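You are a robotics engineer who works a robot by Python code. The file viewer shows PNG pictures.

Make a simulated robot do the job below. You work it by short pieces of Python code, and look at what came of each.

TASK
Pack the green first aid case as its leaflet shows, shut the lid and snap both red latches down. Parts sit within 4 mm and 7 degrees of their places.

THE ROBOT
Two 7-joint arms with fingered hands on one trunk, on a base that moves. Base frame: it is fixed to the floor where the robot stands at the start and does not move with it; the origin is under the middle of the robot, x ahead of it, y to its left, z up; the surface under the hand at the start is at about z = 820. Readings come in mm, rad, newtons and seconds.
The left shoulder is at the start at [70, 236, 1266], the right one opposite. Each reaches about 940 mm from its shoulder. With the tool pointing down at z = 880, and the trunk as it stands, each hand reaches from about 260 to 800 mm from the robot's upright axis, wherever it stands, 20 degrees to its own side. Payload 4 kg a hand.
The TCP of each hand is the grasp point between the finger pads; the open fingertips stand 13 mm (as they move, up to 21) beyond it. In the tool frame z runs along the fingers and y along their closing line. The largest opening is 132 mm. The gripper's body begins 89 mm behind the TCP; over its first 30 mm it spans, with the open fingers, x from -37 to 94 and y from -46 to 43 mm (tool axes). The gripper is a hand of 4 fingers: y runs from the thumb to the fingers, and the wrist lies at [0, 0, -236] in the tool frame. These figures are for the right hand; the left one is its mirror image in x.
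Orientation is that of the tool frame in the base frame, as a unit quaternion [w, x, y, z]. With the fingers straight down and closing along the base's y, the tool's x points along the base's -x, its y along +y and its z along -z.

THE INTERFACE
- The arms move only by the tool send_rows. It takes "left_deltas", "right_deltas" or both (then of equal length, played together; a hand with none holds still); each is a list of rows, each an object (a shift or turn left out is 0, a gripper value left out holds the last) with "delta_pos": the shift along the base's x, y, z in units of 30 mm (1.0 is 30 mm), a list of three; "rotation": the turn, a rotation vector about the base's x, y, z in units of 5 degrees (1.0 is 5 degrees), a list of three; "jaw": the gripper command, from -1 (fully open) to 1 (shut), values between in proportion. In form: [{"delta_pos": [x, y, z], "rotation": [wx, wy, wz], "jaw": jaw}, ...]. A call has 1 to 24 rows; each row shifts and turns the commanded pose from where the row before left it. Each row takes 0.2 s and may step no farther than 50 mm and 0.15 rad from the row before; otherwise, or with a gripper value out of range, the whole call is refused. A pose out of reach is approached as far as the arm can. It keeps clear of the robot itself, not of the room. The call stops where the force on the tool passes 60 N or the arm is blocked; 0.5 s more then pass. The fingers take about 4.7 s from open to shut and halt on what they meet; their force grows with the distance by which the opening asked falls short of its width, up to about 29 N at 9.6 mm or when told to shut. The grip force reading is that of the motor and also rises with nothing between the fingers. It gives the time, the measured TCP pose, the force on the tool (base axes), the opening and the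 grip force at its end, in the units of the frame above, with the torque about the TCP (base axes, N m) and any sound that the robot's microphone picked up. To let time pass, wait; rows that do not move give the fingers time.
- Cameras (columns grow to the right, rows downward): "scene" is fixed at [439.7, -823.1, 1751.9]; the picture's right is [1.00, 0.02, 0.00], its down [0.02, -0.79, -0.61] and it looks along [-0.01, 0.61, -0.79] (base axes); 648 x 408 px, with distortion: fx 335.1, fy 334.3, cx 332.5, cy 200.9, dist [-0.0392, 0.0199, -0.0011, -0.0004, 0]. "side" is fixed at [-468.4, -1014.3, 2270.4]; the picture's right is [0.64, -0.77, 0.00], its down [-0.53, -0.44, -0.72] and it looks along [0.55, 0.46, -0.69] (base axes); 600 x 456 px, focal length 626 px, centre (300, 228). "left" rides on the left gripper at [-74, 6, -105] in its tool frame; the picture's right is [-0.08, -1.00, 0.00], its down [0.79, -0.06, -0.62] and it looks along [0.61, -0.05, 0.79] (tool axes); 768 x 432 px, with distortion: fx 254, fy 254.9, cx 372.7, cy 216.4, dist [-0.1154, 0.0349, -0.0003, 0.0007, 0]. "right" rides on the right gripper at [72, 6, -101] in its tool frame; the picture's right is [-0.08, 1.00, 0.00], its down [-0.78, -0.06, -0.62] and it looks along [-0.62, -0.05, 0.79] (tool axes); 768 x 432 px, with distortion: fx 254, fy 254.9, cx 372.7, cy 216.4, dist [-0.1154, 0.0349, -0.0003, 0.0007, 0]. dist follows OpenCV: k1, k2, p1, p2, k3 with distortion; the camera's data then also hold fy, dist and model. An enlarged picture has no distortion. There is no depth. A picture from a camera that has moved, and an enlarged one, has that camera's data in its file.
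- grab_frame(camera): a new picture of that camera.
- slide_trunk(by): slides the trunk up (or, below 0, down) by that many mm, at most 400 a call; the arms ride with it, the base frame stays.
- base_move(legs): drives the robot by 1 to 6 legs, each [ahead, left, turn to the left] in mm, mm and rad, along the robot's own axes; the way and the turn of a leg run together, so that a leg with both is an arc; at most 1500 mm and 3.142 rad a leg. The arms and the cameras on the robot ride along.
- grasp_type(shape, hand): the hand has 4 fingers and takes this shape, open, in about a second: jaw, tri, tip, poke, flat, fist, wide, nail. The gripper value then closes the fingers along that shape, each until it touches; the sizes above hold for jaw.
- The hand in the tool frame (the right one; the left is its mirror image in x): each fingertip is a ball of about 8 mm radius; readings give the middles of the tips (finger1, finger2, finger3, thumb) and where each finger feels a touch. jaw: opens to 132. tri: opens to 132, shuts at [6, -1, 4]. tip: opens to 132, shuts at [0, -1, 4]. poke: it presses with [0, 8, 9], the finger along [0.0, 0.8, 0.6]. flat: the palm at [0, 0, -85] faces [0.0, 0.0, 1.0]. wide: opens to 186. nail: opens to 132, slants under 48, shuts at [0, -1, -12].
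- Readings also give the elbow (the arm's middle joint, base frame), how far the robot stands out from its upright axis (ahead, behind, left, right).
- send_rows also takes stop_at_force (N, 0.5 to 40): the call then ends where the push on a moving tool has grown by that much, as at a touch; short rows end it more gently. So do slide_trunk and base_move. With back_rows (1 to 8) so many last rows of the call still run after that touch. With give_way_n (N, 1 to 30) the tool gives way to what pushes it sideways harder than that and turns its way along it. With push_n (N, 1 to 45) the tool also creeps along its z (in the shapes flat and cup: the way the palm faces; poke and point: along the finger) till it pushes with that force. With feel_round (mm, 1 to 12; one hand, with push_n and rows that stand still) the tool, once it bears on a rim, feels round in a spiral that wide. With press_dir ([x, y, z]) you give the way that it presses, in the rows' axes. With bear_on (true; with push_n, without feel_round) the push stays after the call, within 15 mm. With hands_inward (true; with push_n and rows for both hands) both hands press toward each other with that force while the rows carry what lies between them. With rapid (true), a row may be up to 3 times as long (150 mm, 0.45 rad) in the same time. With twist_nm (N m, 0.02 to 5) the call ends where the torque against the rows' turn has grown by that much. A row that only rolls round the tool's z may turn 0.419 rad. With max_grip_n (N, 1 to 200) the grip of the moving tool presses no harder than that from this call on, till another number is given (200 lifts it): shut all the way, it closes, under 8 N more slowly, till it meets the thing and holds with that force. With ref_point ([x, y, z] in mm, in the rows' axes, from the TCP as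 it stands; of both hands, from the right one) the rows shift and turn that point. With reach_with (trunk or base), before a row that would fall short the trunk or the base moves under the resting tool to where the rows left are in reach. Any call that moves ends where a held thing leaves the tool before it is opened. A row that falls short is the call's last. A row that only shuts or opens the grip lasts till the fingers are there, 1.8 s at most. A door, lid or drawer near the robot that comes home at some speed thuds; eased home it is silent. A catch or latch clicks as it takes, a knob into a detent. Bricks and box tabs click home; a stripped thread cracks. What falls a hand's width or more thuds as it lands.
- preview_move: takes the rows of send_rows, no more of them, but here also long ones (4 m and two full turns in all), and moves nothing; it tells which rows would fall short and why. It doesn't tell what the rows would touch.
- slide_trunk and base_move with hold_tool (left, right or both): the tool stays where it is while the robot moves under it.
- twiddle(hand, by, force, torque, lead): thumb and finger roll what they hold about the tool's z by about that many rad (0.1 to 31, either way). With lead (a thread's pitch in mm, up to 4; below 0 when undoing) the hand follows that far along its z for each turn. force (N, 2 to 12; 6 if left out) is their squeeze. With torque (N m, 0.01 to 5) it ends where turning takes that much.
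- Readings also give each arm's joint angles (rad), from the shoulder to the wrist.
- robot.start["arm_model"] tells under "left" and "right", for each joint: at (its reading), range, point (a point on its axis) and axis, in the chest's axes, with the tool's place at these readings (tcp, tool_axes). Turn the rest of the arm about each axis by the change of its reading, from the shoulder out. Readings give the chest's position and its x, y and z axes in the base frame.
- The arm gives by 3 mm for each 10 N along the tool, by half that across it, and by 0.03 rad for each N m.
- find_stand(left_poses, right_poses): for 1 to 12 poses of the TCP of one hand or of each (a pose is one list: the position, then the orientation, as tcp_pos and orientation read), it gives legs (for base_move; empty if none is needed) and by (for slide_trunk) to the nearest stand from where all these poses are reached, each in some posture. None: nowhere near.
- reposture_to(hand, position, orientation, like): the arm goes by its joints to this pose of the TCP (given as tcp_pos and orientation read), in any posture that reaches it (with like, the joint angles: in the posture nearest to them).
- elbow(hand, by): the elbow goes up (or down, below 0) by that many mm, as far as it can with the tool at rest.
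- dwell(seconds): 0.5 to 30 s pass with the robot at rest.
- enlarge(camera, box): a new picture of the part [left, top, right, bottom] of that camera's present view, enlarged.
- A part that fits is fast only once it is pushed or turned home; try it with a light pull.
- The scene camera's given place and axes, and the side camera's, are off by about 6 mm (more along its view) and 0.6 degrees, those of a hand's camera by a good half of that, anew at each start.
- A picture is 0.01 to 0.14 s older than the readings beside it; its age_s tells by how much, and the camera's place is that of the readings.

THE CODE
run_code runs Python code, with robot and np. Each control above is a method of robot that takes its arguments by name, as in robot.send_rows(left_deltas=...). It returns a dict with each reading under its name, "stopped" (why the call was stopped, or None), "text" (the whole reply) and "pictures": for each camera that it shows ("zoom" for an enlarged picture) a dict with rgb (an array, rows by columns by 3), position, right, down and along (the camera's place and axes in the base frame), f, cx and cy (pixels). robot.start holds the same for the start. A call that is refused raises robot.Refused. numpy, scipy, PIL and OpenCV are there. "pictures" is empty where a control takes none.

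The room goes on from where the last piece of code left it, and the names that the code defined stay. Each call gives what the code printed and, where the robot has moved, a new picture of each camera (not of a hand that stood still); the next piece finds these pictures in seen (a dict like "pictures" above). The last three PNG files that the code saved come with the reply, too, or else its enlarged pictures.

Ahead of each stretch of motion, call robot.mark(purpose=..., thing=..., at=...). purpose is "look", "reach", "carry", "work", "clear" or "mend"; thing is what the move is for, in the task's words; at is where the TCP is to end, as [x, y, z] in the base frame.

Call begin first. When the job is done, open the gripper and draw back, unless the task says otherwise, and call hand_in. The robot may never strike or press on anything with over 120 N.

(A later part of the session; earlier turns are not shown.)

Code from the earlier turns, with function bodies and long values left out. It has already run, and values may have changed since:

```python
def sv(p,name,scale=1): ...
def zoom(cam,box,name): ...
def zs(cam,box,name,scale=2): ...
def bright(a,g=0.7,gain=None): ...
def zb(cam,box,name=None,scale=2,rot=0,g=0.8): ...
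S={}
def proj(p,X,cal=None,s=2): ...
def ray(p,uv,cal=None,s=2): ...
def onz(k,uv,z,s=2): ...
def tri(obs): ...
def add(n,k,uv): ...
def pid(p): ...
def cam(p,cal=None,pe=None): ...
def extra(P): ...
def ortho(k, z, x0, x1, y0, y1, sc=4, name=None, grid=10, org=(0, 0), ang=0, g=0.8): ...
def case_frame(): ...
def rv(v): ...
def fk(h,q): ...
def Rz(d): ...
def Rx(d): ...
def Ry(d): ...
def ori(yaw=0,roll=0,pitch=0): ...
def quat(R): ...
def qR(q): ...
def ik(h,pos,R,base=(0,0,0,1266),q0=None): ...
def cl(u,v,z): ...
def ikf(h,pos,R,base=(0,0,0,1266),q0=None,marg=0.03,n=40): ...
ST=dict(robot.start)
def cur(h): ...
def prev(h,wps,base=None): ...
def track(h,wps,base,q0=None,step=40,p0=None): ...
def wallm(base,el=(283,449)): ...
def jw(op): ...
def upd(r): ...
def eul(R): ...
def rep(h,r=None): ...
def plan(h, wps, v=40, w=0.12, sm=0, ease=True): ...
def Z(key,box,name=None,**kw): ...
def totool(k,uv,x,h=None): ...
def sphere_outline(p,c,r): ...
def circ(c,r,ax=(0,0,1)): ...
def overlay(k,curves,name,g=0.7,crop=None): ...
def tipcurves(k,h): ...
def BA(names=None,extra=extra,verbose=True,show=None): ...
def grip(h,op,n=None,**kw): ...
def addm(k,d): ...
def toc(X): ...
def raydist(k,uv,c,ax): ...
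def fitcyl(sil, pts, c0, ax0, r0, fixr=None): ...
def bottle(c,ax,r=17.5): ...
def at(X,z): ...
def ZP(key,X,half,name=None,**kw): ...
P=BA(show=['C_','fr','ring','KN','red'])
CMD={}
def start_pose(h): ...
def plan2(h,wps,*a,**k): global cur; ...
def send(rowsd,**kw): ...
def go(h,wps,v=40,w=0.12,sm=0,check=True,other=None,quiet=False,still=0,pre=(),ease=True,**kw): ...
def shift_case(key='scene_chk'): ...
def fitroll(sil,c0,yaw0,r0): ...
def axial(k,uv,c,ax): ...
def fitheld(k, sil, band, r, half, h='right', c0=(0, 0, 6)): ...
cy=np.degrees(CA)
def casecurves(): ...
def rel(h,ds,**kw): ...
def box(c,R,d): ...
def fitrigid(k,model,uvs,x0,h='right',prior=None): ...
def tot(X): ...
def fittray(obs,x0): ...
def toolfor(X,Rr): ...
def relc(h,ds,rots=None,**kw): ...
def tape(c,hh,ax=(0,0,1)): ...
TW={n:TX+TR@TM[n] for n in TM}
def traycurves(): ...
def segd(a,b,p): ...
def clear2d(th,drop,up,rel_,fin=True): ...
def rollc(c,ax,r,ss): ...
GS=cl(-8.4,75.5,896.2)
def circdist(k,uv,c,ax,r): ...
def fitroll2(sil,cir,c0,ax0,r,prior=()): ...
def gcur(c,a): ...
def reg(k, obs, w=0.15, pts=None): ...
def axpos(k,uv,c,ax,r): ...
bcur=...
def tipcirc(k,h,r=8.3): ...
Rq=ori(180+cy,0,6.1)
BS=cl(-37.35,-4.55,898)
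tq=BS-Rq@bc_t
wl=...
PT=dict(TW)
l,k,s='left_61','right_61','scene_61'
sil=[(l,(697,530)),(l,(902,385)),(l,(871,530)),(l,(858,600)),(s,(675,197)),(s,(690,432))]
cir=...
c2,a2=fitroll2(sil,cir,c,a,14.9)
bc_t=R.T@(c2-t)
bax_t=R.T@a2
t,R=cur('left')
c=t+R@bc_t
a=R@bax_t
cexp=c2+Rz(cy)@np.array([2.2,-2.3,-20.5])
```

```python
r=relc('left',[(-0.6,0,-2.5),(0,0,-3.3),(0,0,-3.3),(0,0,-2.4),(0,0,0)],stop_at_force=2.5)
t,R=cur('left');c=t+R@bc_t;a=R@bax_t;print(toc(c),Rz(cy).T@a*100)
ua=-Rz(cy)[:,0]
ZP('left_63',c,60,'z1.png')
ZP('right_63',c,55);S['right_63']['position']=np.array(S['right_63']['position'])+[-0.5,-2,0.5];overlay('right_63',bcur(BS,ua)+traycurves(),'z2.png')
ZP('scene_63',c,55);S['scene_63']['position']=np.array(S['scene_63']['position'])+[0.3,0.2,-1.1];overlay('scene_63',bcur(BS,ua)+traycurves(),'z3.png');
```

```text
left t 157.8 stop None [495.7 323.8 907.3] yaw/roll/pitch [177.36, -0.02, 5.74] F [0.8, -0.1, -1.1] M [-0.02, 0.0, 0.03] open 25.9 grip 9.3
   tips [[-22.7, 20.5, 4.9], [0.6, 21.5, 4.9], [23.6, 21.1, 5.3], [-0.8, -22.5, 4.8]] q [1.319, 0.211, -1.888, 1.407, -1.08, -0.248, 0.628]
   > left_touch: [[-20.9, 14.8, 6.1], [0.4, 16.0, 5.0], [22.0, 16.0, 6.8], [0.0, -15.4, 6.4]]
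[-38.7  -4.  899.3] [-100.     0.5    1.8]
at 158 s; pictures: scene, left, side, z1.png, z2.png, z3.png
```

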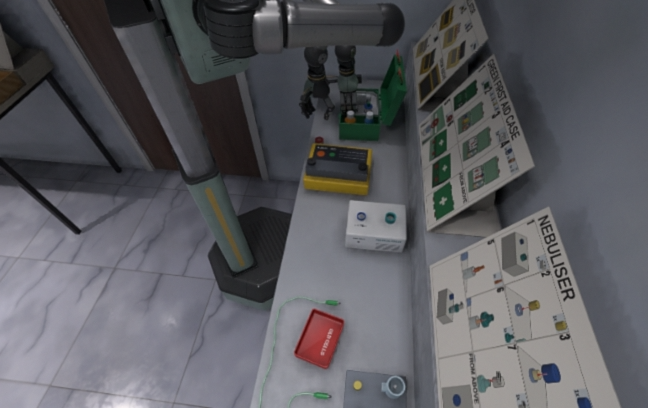

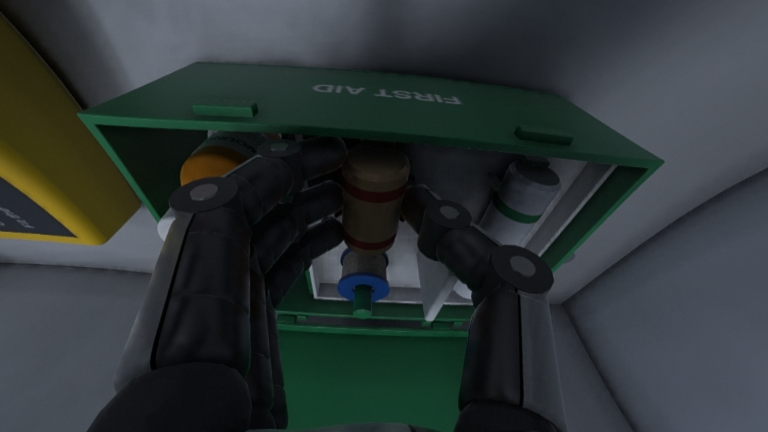

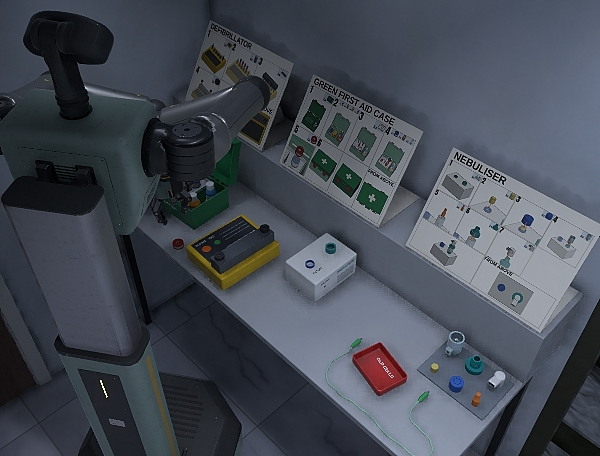

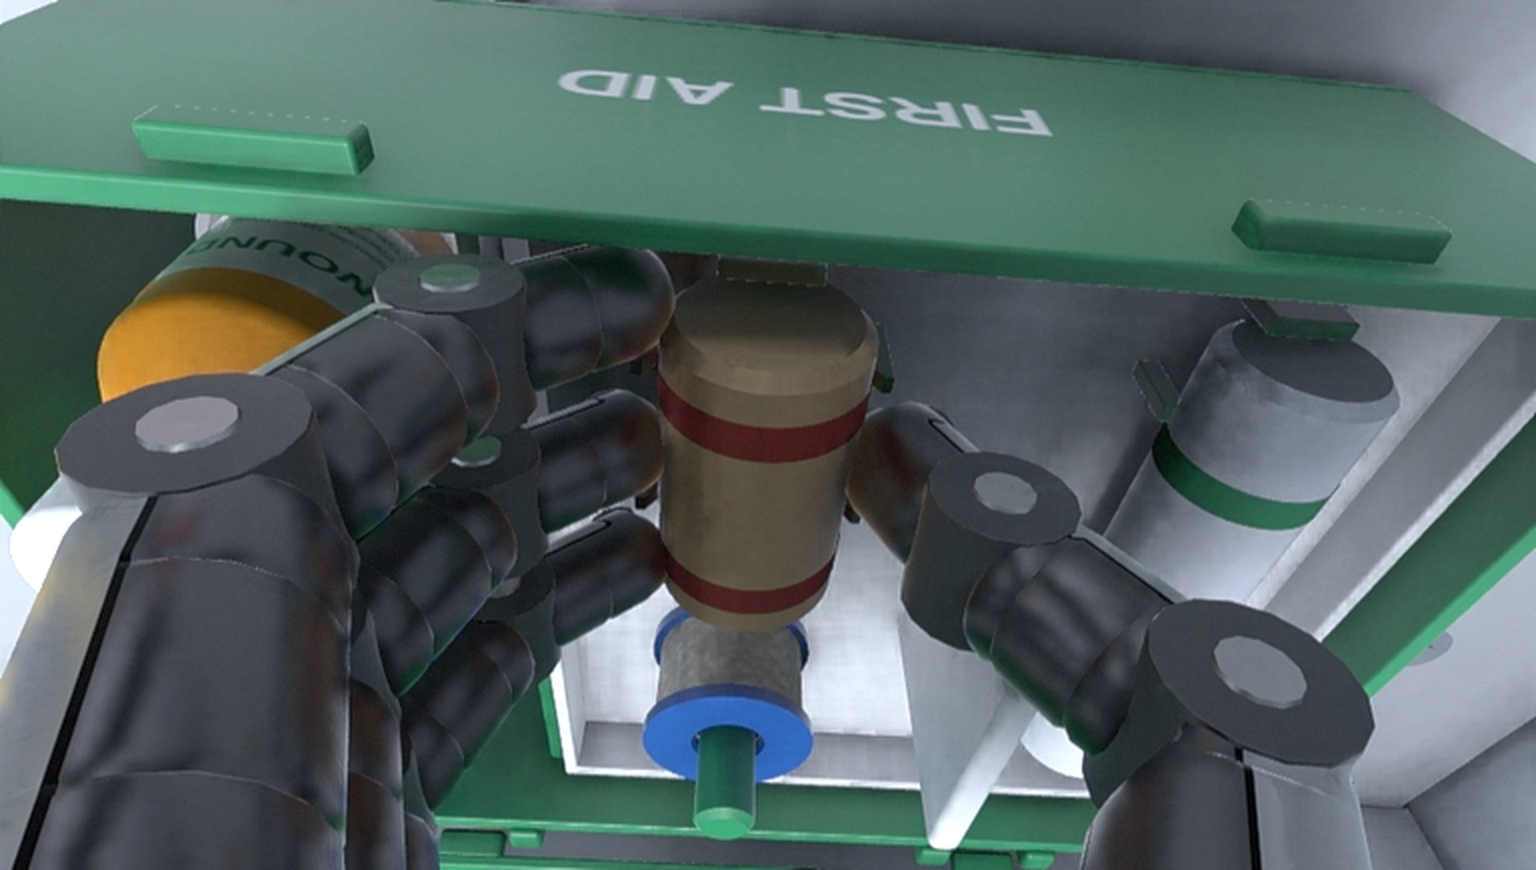

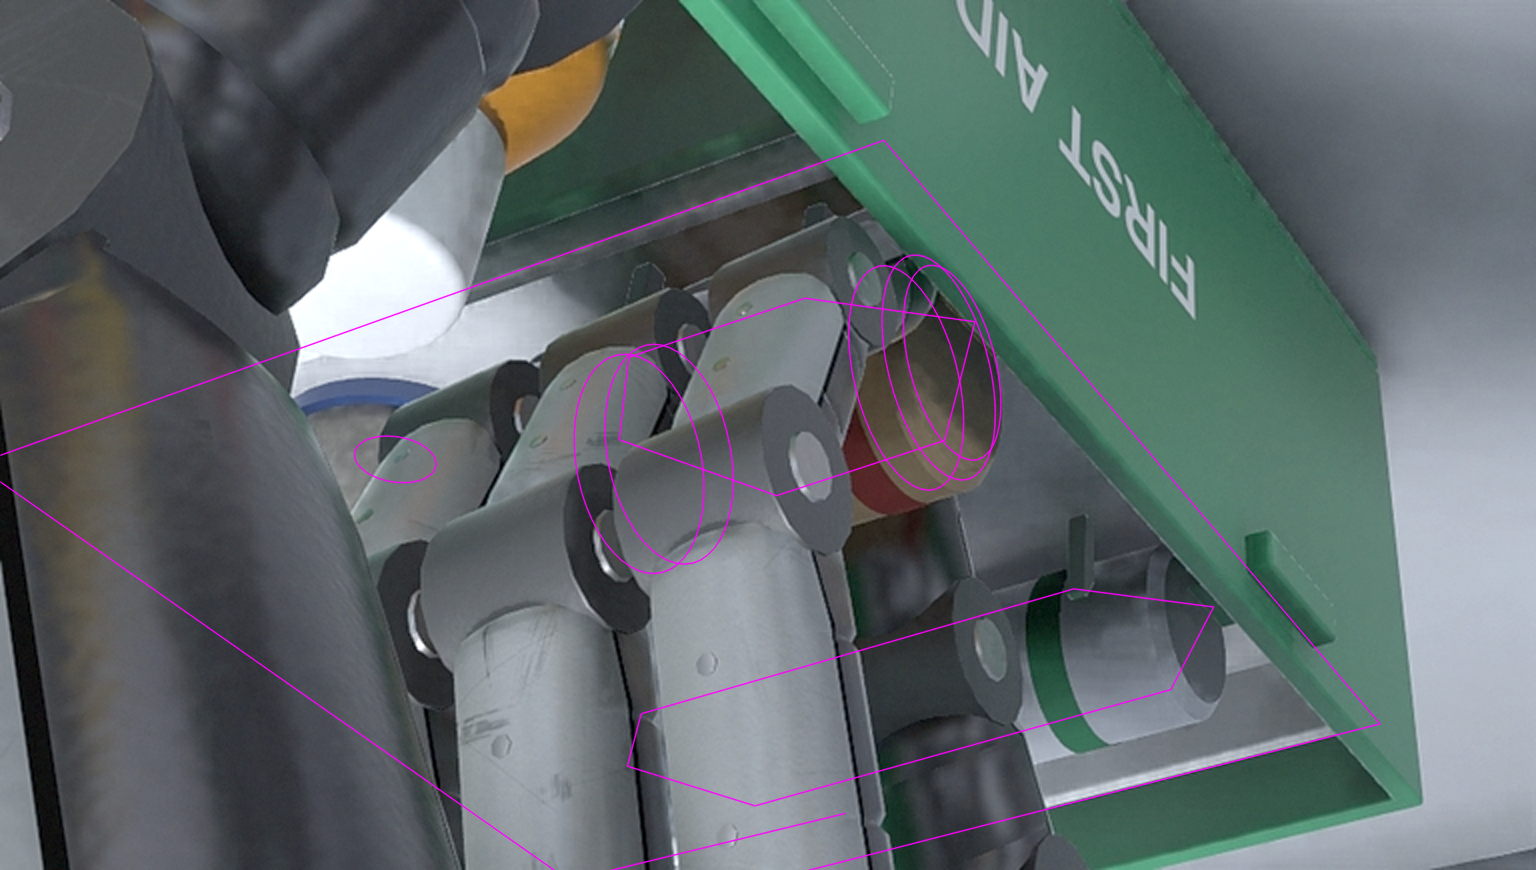

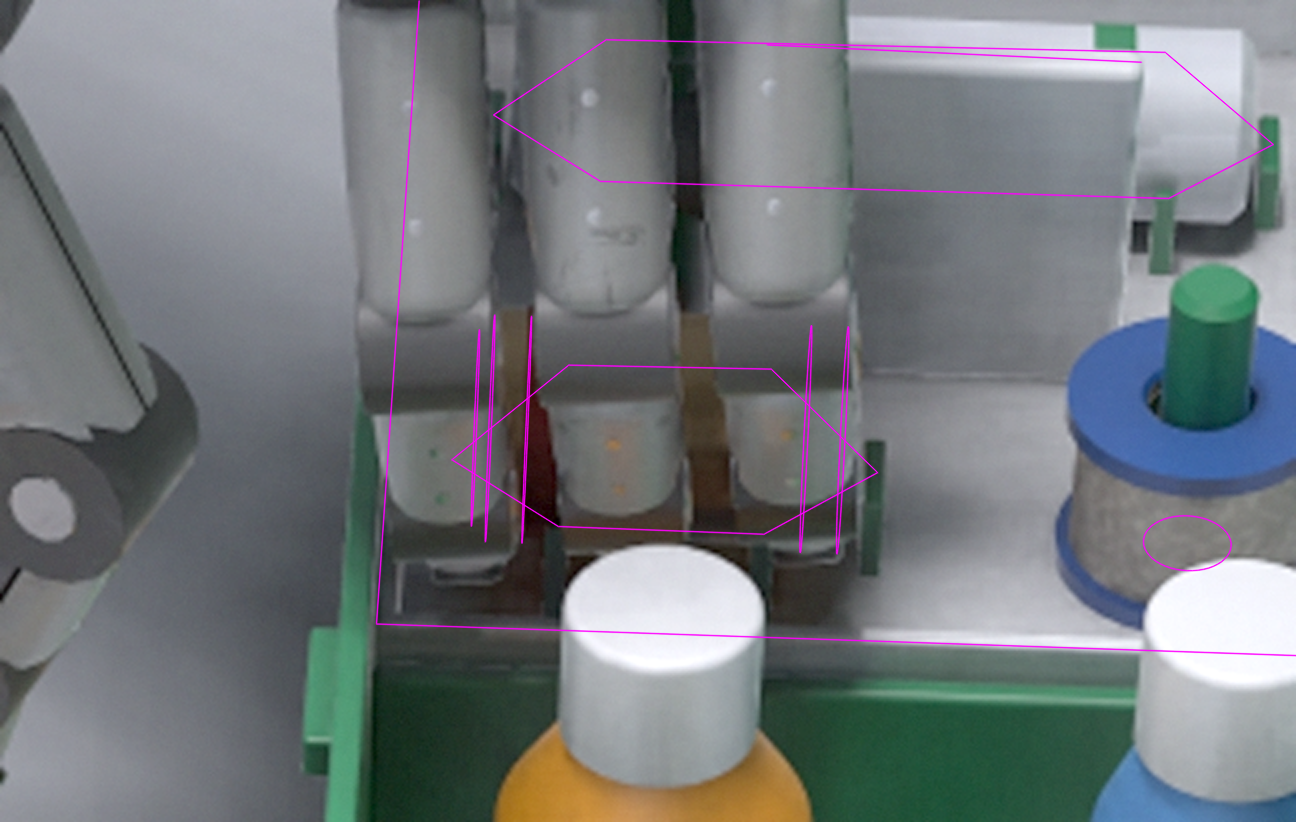

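```python
t,R=cur('left');base=(47,55,29.1,ST['chest position'][2])
def elbowmax(pts):
    s,e,w=pts[1],pts[3],pts[5];n=(w-s)/np.linalg.norm(w-s);cc=s+n*((e-s)@n);r=np.linalg.norm(e-cc);m=np.array([0.1,1,0])/np.hypot(0.1,1)
    return (716-(cc@m+r*np.linalg.norm(m-n*(m@n)))*np.hypot(.1,1))-81, (716-0.1*e[0]-e[1])-81
for u,v,z,yw,ro,pi in [(0,200,1010,100,0,0),(0,200,1010,100,0,-10),(30,195,990,95,0,-8),(30,195,990,95,8,-8),(50,195,980,90,5,-10),(20,185,970,100,5,-5),(20,185,970,177,0,0)]:
    wl=[(t+[0,0,60],R),(cl(u,v,z),ori(yw,ro,pi))]
    e,Q,E=track('left',wl,base,q0=ST['left_joint angles']);print((u,v,z,yw,ro,pi),np.round(e,1),np.round(Q[-1],2),E[-1][3],np.round(elbowmax(E[-1])))
print(E[0])
```

```text
(0, 200, 1010, 100, 0, 0) [0.  0.1] [ 1.6  0.2 -2.2  0.9 -1.1  0.4 -1.1] [ 278.6  495.6 1432. ] [ 80. 112.]
(0, 200, 1010, 100, 0, -10) [0. 0.] [ 1.6  0.1 -2.3  0.9 -1.1  0.3 -1. ] [ 293.5  472.4 1434. ] [ 94. 133.]
(30, 195, 990, 95, 0, -8) [0.  0.1] [ 1.6 -0.  -2.4  0.7 -1.1  0.5 -1.1] [ 311.2  435.9 1405.7] [125. 168.]
(30, 195, 990, 95, 8, -8) [ 0.  15.5] [ 1.4 -0.2 -2.6  0.3 -1.2  0.7 -1.3] [ 324.   382.8 1364.7] [167. 220.]
(50, 195, 980, 90, 5, -10) [ 0.  15.1] [ 1.4 -0.2 -2.6  0.3 -1.1  0.7 -1.3] [ 324.3  377.8 1359.7] [174. 225.]
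(20, 185, 970, 100, 5, -5) [0.  0.8] [ 1.4 -0.2 -2.6  0.4 -1.1  0.7 -1.1] [ 320.2  392.3 1359. ] [162. 211.]
(20, 185, 970, 177, 0, 0) [0.  0.2] [ 1.4  0.1 -2.   0.6 -1.2  0.3  0.1] [ 298.6  452.  1370.4] [132. 153.]
[[  28.6  231.3 1431.3]
 [  -7.   295.4 1431.4]
 [  68.9  364.8 1415.2]
 [ 265.5  503.8 1368.4]
 [ 474.6  336.6 1280.1]
 [ 472.1  324.9 1202.5]
 [ 477.6  324.6 1147.8]]
at 158 s; pictures: none, as the robot has not moved
```

```python
r=relc('left',[(0,0,-1.3)])
robot.mark(purpose='clear',thing='tan bandage',at=(t+[-3,0,62]).tolist())
r=grip('left',36)
if abs(np.array(ST['left_force'])).max()<3:
    t,R=cur('left')
    r=go('left',[(t+[-0.5,0,15],None),(t+[-3,0,62],None)],v=18)
ZP('right_64',BS,55);S['right_64']['position']=np.array(S['right_64']['position'])+[-0.5,-2,0.5];overlay('right_64',bcur(BS,ua)+traycurves(),'z2.png')
ZP('scene_64',BS+[30,20,0],60);S['scene_64']['position']=np.array(S['scene_64']['position'])+[0.3,0.2,-1.1];overlay('scene_64',bcur(BS,ua)+gcur(GS,-ua),'z3.png')
ZP('left_64',BS+[20,20,0],75,'z1.png');
```

```text
left t 158.2 stop None [496.6 322.5 906.2] yaw/roll/pitch [177.59, -0.01, 5.97] F [1.8, -0.3, 1.3] M [-0.03, -0.06, 0.08] open 26.5 grip 8.7
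   tips [[-22.7, 20.5, 4.9], [0.6, 21.5, 4.9], [22.8, 19.7, 5.2], [-0.8, -22.5, 4.8]] q [1.316, 0.211, -1.888, 1.405, -1.079, -0.251, 0.628]
   > left_touch: [[-20.3, 15.1, 5.5], [0.1, 15.1, 5.0], [20.4, 17.0, 8.1], [-0.4, -15.4, 6.0]]
left t 159.7 stop None [496.1 322.8 905.7] yaw/roll/pitch [177.25, -0.03, 5.85] F [-0.1, -0.3, 0.6] M [-0.01, 0.0, 0.02] open 35.6 grip 0.0
   tips [[-23.0, 24.4, 5.8], [-0.2, 25.5, 5.2], [23.5, 25.2, 5.3], [0.6, -27.9, 4.7]] q [1.316, 0.209, -1.89, 1.403, -1.079, -0.25, 0.627]
   > left_mean force: [1.1, 0.34, 0.7]
   > right_mean force: [0.09, -0.02, -0.11]
5 rows; target [493.1 322.8 967.7] cmd [492.9 323.5 967.2]
left t 161.2 stop None [493.2 322.7 967.7] yaw/roll/pitch [177.25, -0.03, 5.85] F [-0.1, 0.0, 1.5] M [0.02, -0.01, 0.01] open 35.0 grip 0.0
   tips [[-23.0, 24.4, 5.8], [0.2, 26.5, 5.6], [23.1, 25.8, 6.0], [0.6, -27.9, 4.7]] q [1.403, 0.253, -1.815, 1.538, -1.201, -0.223, 0.719]
at 161 s; pictures: scene, left, side, z2.png, z3.png, z1.png
```

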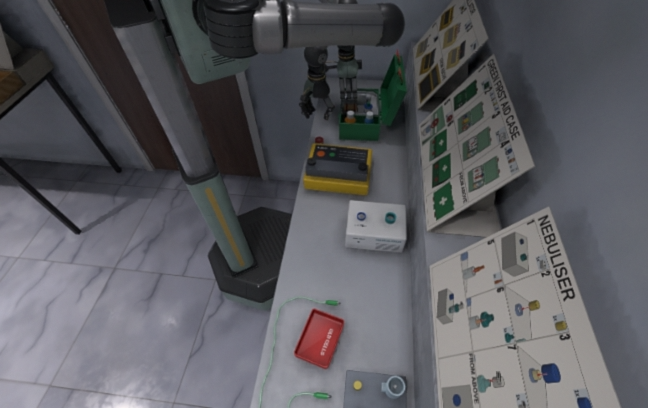

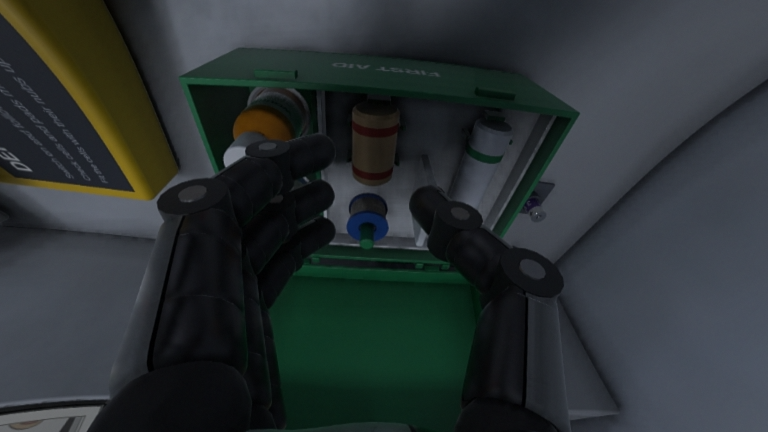

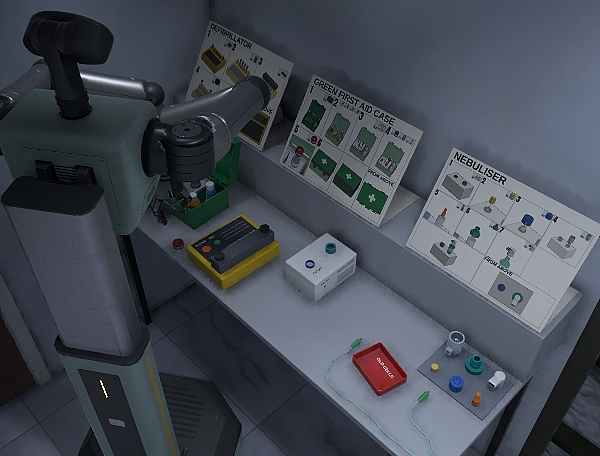

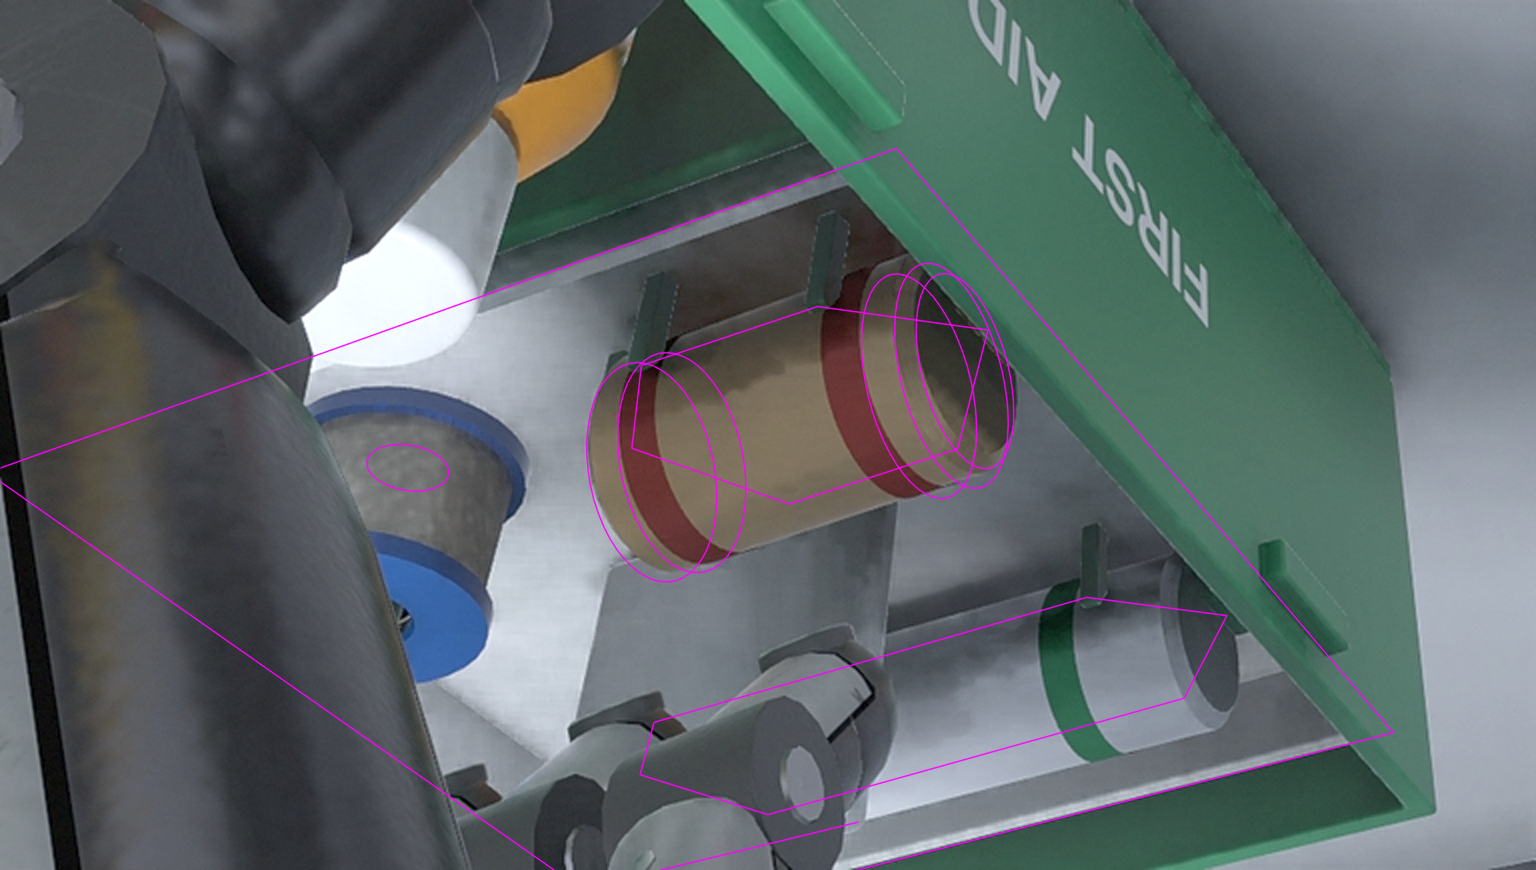

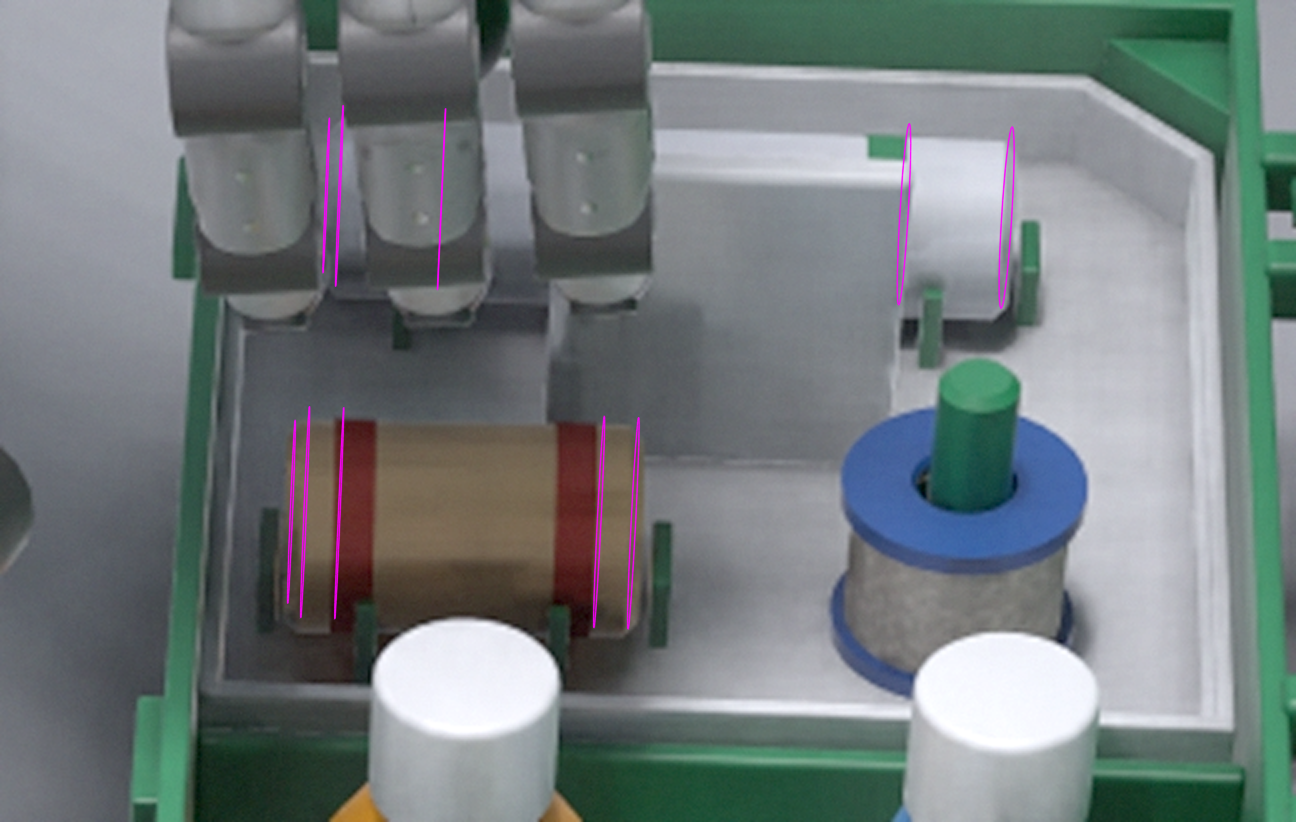

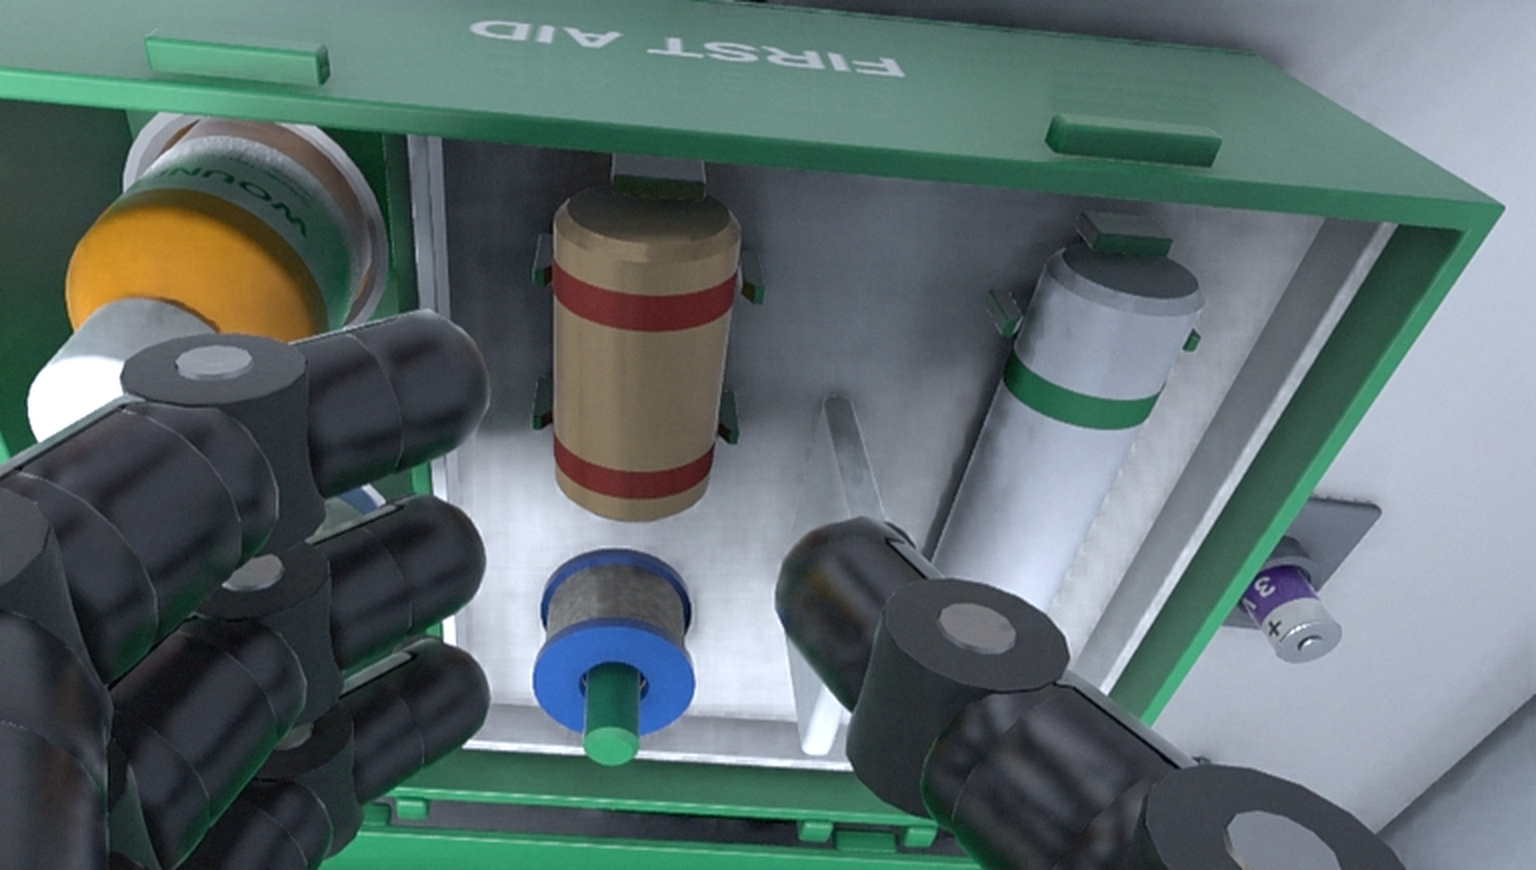

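```python
X=onz('right_56',(765,446),837.6);print(X,S['right_56']['st']['right'][0],CMD['right'])
RT=np.array([372.8,197.8,837.6])
Rr=ori(76,3,0);trt=at(RT,832.8)-Rr@np.array([0,0.5,5.0]);print(trt)
t,R=cur('left')
LW=cl(-25,200,1000);RLW=ori(108,-4,-4)
wl=[(t+[-2,30,18],ori(167,0,4),80),(LW,RLW)]
rl=plan2('left',wl,32,0.12,8,True)
rr=[{'jaw':jw(52)},{},{}]+plan2('right',[(trt+[0,0,60],Rr),(trt+[0,0,6],Rr)],20,0.12,5,True)
n=max(len(rr),len(rl))+1;rr+=[{}]*(n-len(rr));rl+=[{}]*(n-len(rl))
tx=robot.preview_move(right_deltas=rr,left_deltas=rl)['text'];print(n,tx)
if 'every row' in tx:
    robot.mark(purpose='reach',thing='red tape',at=trt.tolist())
    r=send({'right':rr,'left':rl});rep('right');rep('left');print(ST['left_elbow'],ST['chest position'],CMD)
    def tcur(X): return [circ(X,17.9),circ(X,7.65),circ(X-[0,0,15.3],17.9)]
    ZP('right_65',RT,50);overlay('right_65',tcur(RT),'z1.png')
    ZP('side_65',RT,50);overlay('side_65',tcur(RT)+tipcirc('side_65','right'),'z2.png')
    ZP('left_65',cl(0,0,910),110);overlay('left_65',traycurves(),'z3.png')
```

```text
[373.1 197.4 837.6] [374.2 199.2 962.5] [372.2 199.6 959.7]
[373.5 197.6 837.8]
13 every row is in reach
left fingertips at the last pose, as now bent (base frame): [[492.0, 540.0, 995.0], [498.0, 518.0, 993.0], [505.0, 496.0, 991.0], [549.0, 535.0, 998.0]]
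right fingertips at the last pose, as now bent (base frame): [[337.0, 183.0, 842.0], [343.0, 205.0, 842.0], [348.0, 228.0, 841.0], [407.0, 190.0, 839.0]]
right t 164.6 stop None [372.4 198.8 844.8] yaw/roll/pitch [75.94, 2.86, -0.06] F [0.4, -0.3, -1.0] M [0.01, 0.02, -0.02] open 50.3 grip 0.0
   tips [[23.2, 34.5, 5.1], [0.1, 32.8, 5.3], [-22.6, 33.9, 4.7], [0.4, -34.8, 3.3]] q [1.258, 0.206, -2.129, 1.717, -0.955, -0.353, 0.651]
left t 164.6 stop None [523.3 525.  999.9] yaw/roll/pitch [108.19, -4.05, -3.78] F [-0.4, 0.5, 0.0] M [0.0, -0.01, -0.01] open 79.7 grip 0.0
   tips [[-22.9, 48.7, 4.9], [0.3, 48.3, 5.9], [23.0, 48.8, 5.7], [0.1, -49.3, 4.3]] q [1.632, 0.333, -2.122, 1.229, -1.072, 0.127, -0.82]
[251.8, 536.1, 1433.4] [54.9, 58.2, 1430.5] {'right': array([373.3, 198.3, 843.4]), 'left': array([522.3, 527.2, 999.9])}
at 165 s; pictures: scene, right, left, side, z1.png, z2.png, z3.png
```

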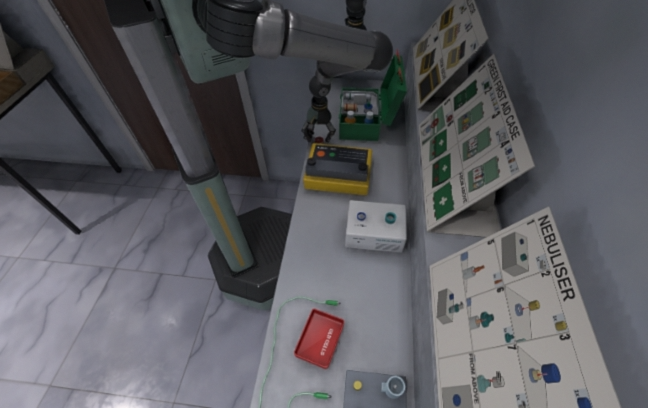

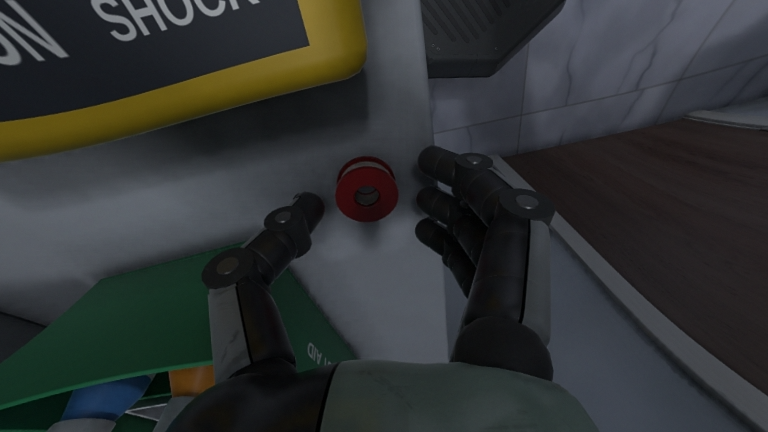

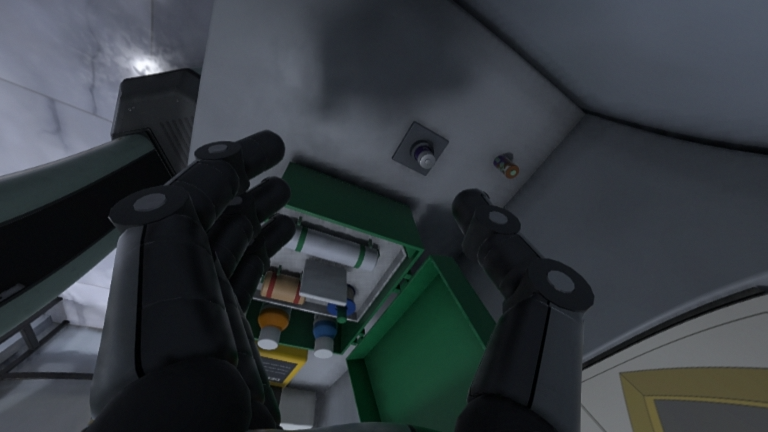

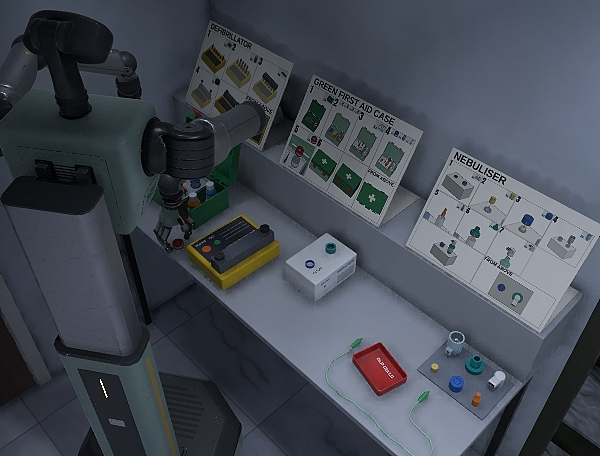

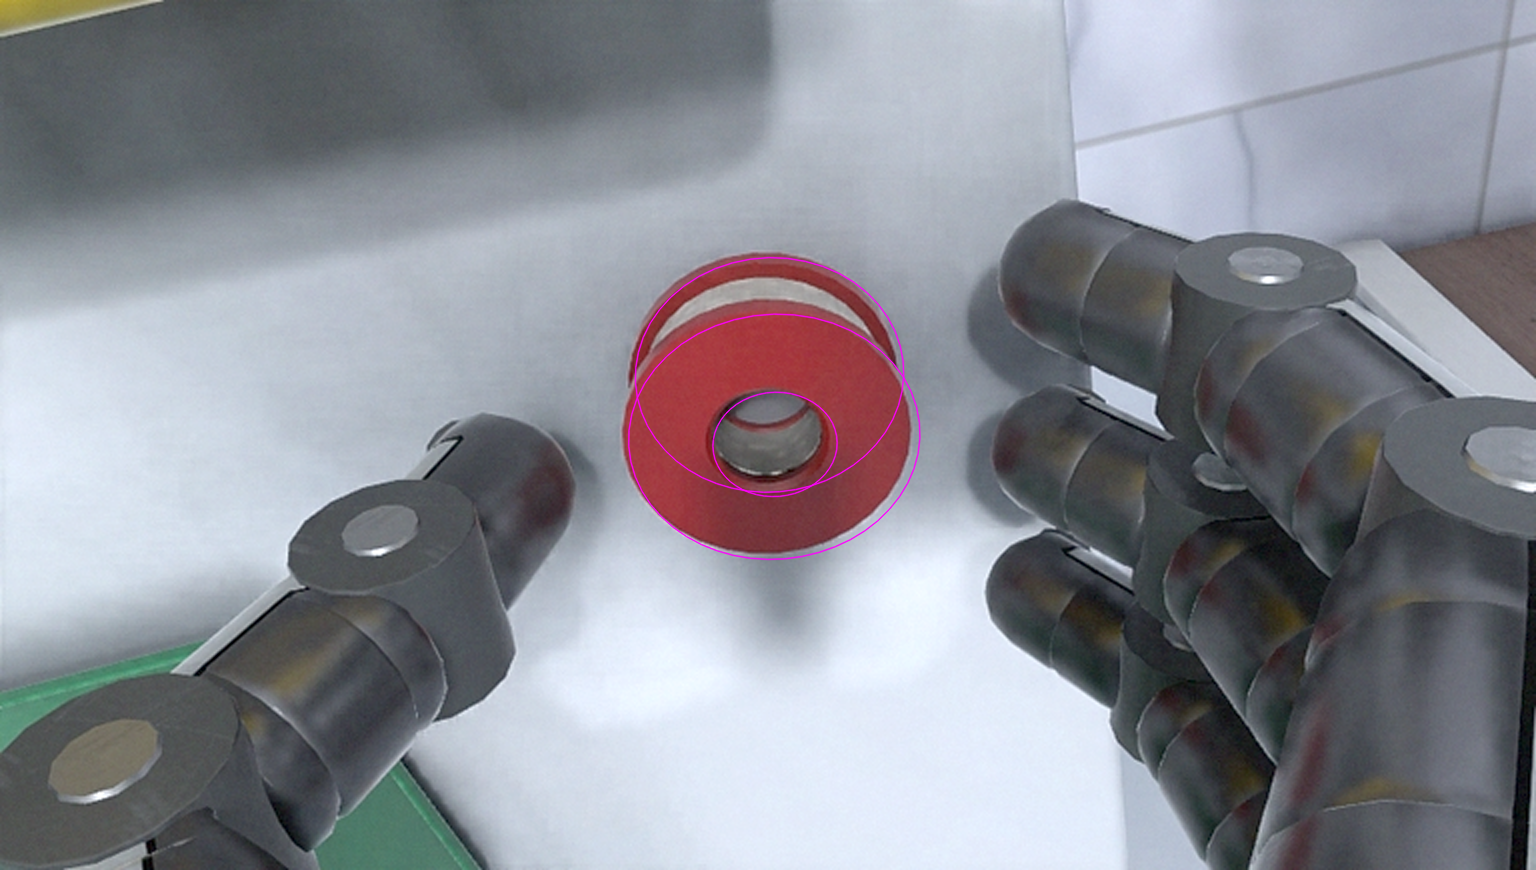

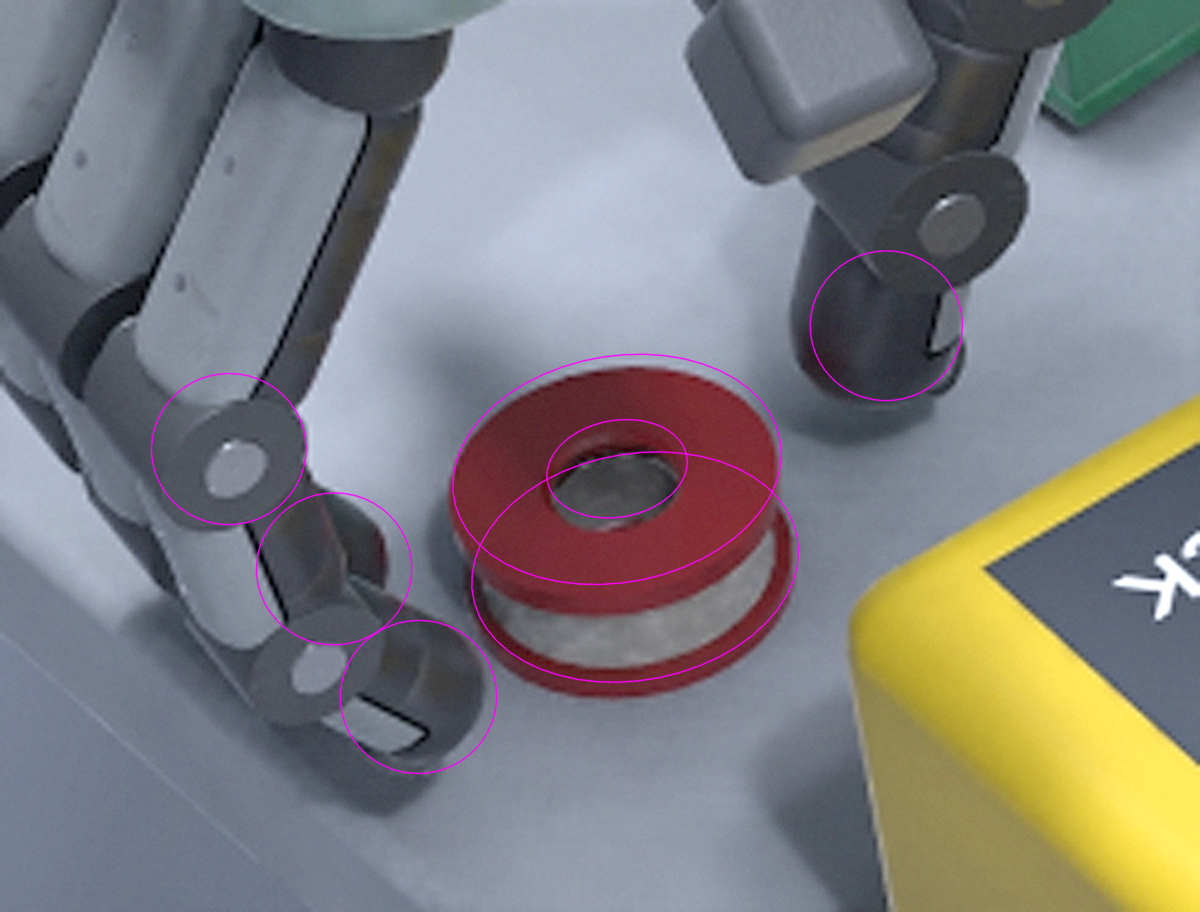

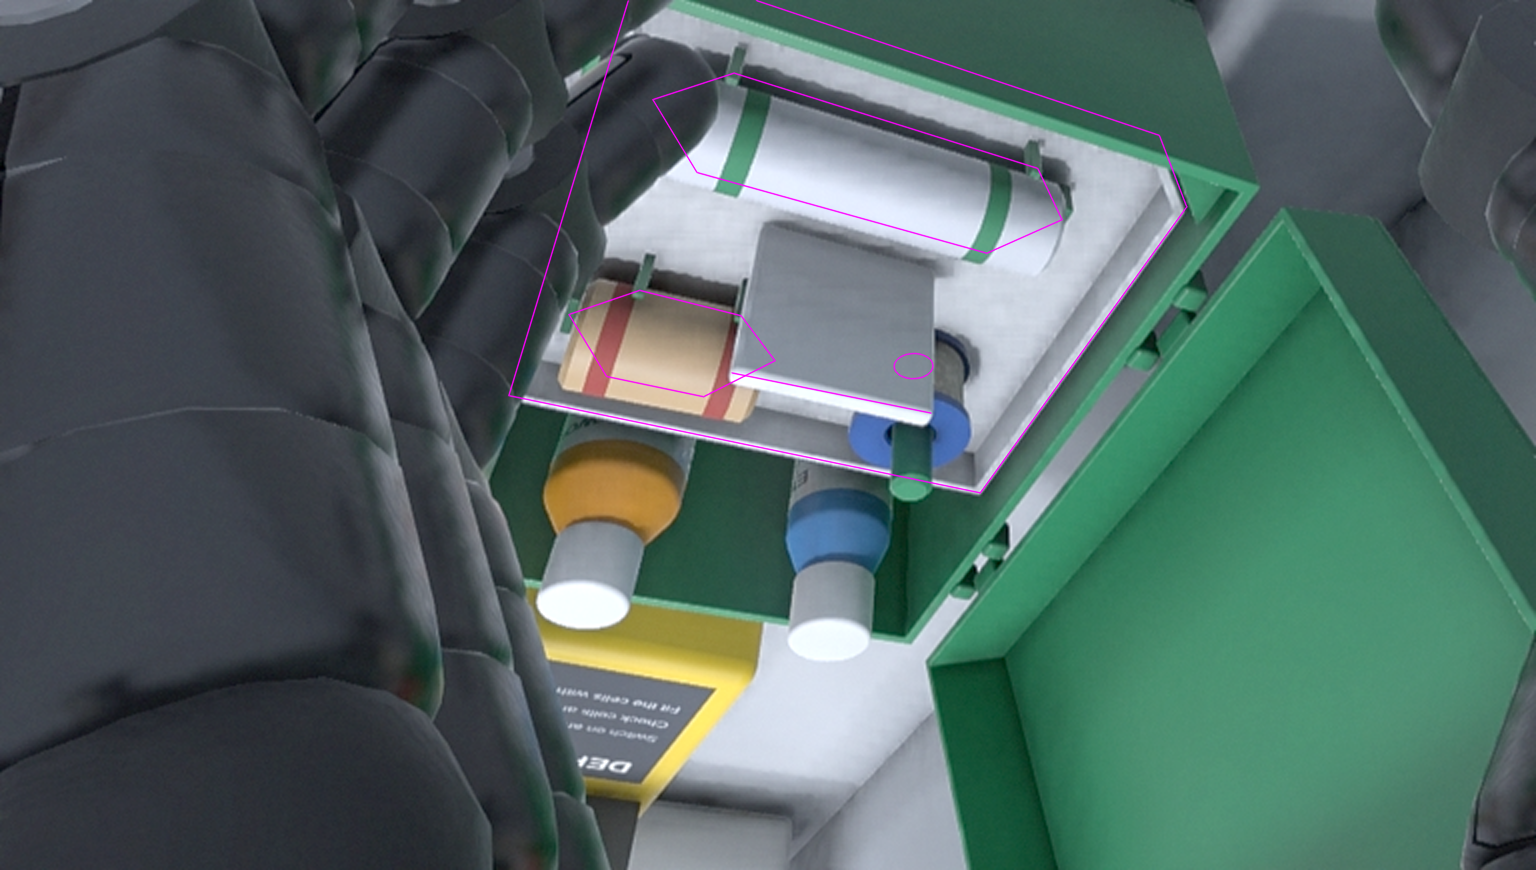

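```python
t,R=cur('right');X=onz('right_65',(768,440),837.2);q=R.T@(X-t);print(X,q)
d=R@np.array([q[0],q[1]-0.5,0]);d[2]=-6.4;print(d)
r=rel('right',[d*0.6,d*0.4,[0,0,0]])
if np.abs(ST['right_force']).max()<3:
    r=grip('right',20,n=3,max_grip_n=9)
t,R=cur('right')
ZP('right_66',RT,50);overlay('right_66',tcur(RT),'z1.png')
ZP('side_66',RT,50);overlay('side_66',tcur(RT),'z2.png')
ZP('scene_66',RT,50,'z3.png');
```

```text
[373.4 196.9 837.2] [ 1.6 -1.8  7.5]
[ 1.9 -2.1 -6.4]
right t 165.7 stop None [375.4 195.6 840.3] yaw/roll/pitch [76.35, 2.93, 0.02] F [-0.3, -0.6, 0.7] M [-0.04, 0.0, 0.0] open 50.3 grip 0.1
   tips [[23.2, 34.5, 5.1], [0.1, 32.8, 5.3], [-22.6, 33.9, 4.7], [0.4, -34.8, 3.3]] q [1.25, 0.211, -2.138, 1.702, -0.939, -0.353, 0.623]
right t 167.3 stop None [375.4 195.7 840.4] yaw/roll/pitch [76.35, 2.93, 0.02] F [-0.4, 0.2, 0.2] M [0.04, 0.04, 0.02] open 25.8 grip 9.2
   tips [[23.1, 16.1, 4.2], [0.1, 26.8, 6.5], [-23.1, 15.2, 3.7], [-0.6, -21.8, 2.9]] q [1.25, 0.211, -2.138, 1.702, -0.941, -0.353, 0.623]
   > left_mean force: [0.04, -0.02, 0.04]
   > right_mean force: [0.01, 0.09, 0.24]
   > right_touch: [-, [-0.7, 21.4, 4.6], [-16.8, 13.2, 3.7], [-0.5, -15.1, 4.1]]
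at 167 s; pictures: scene, right, side, z1.png, z2.png, z3.png
```

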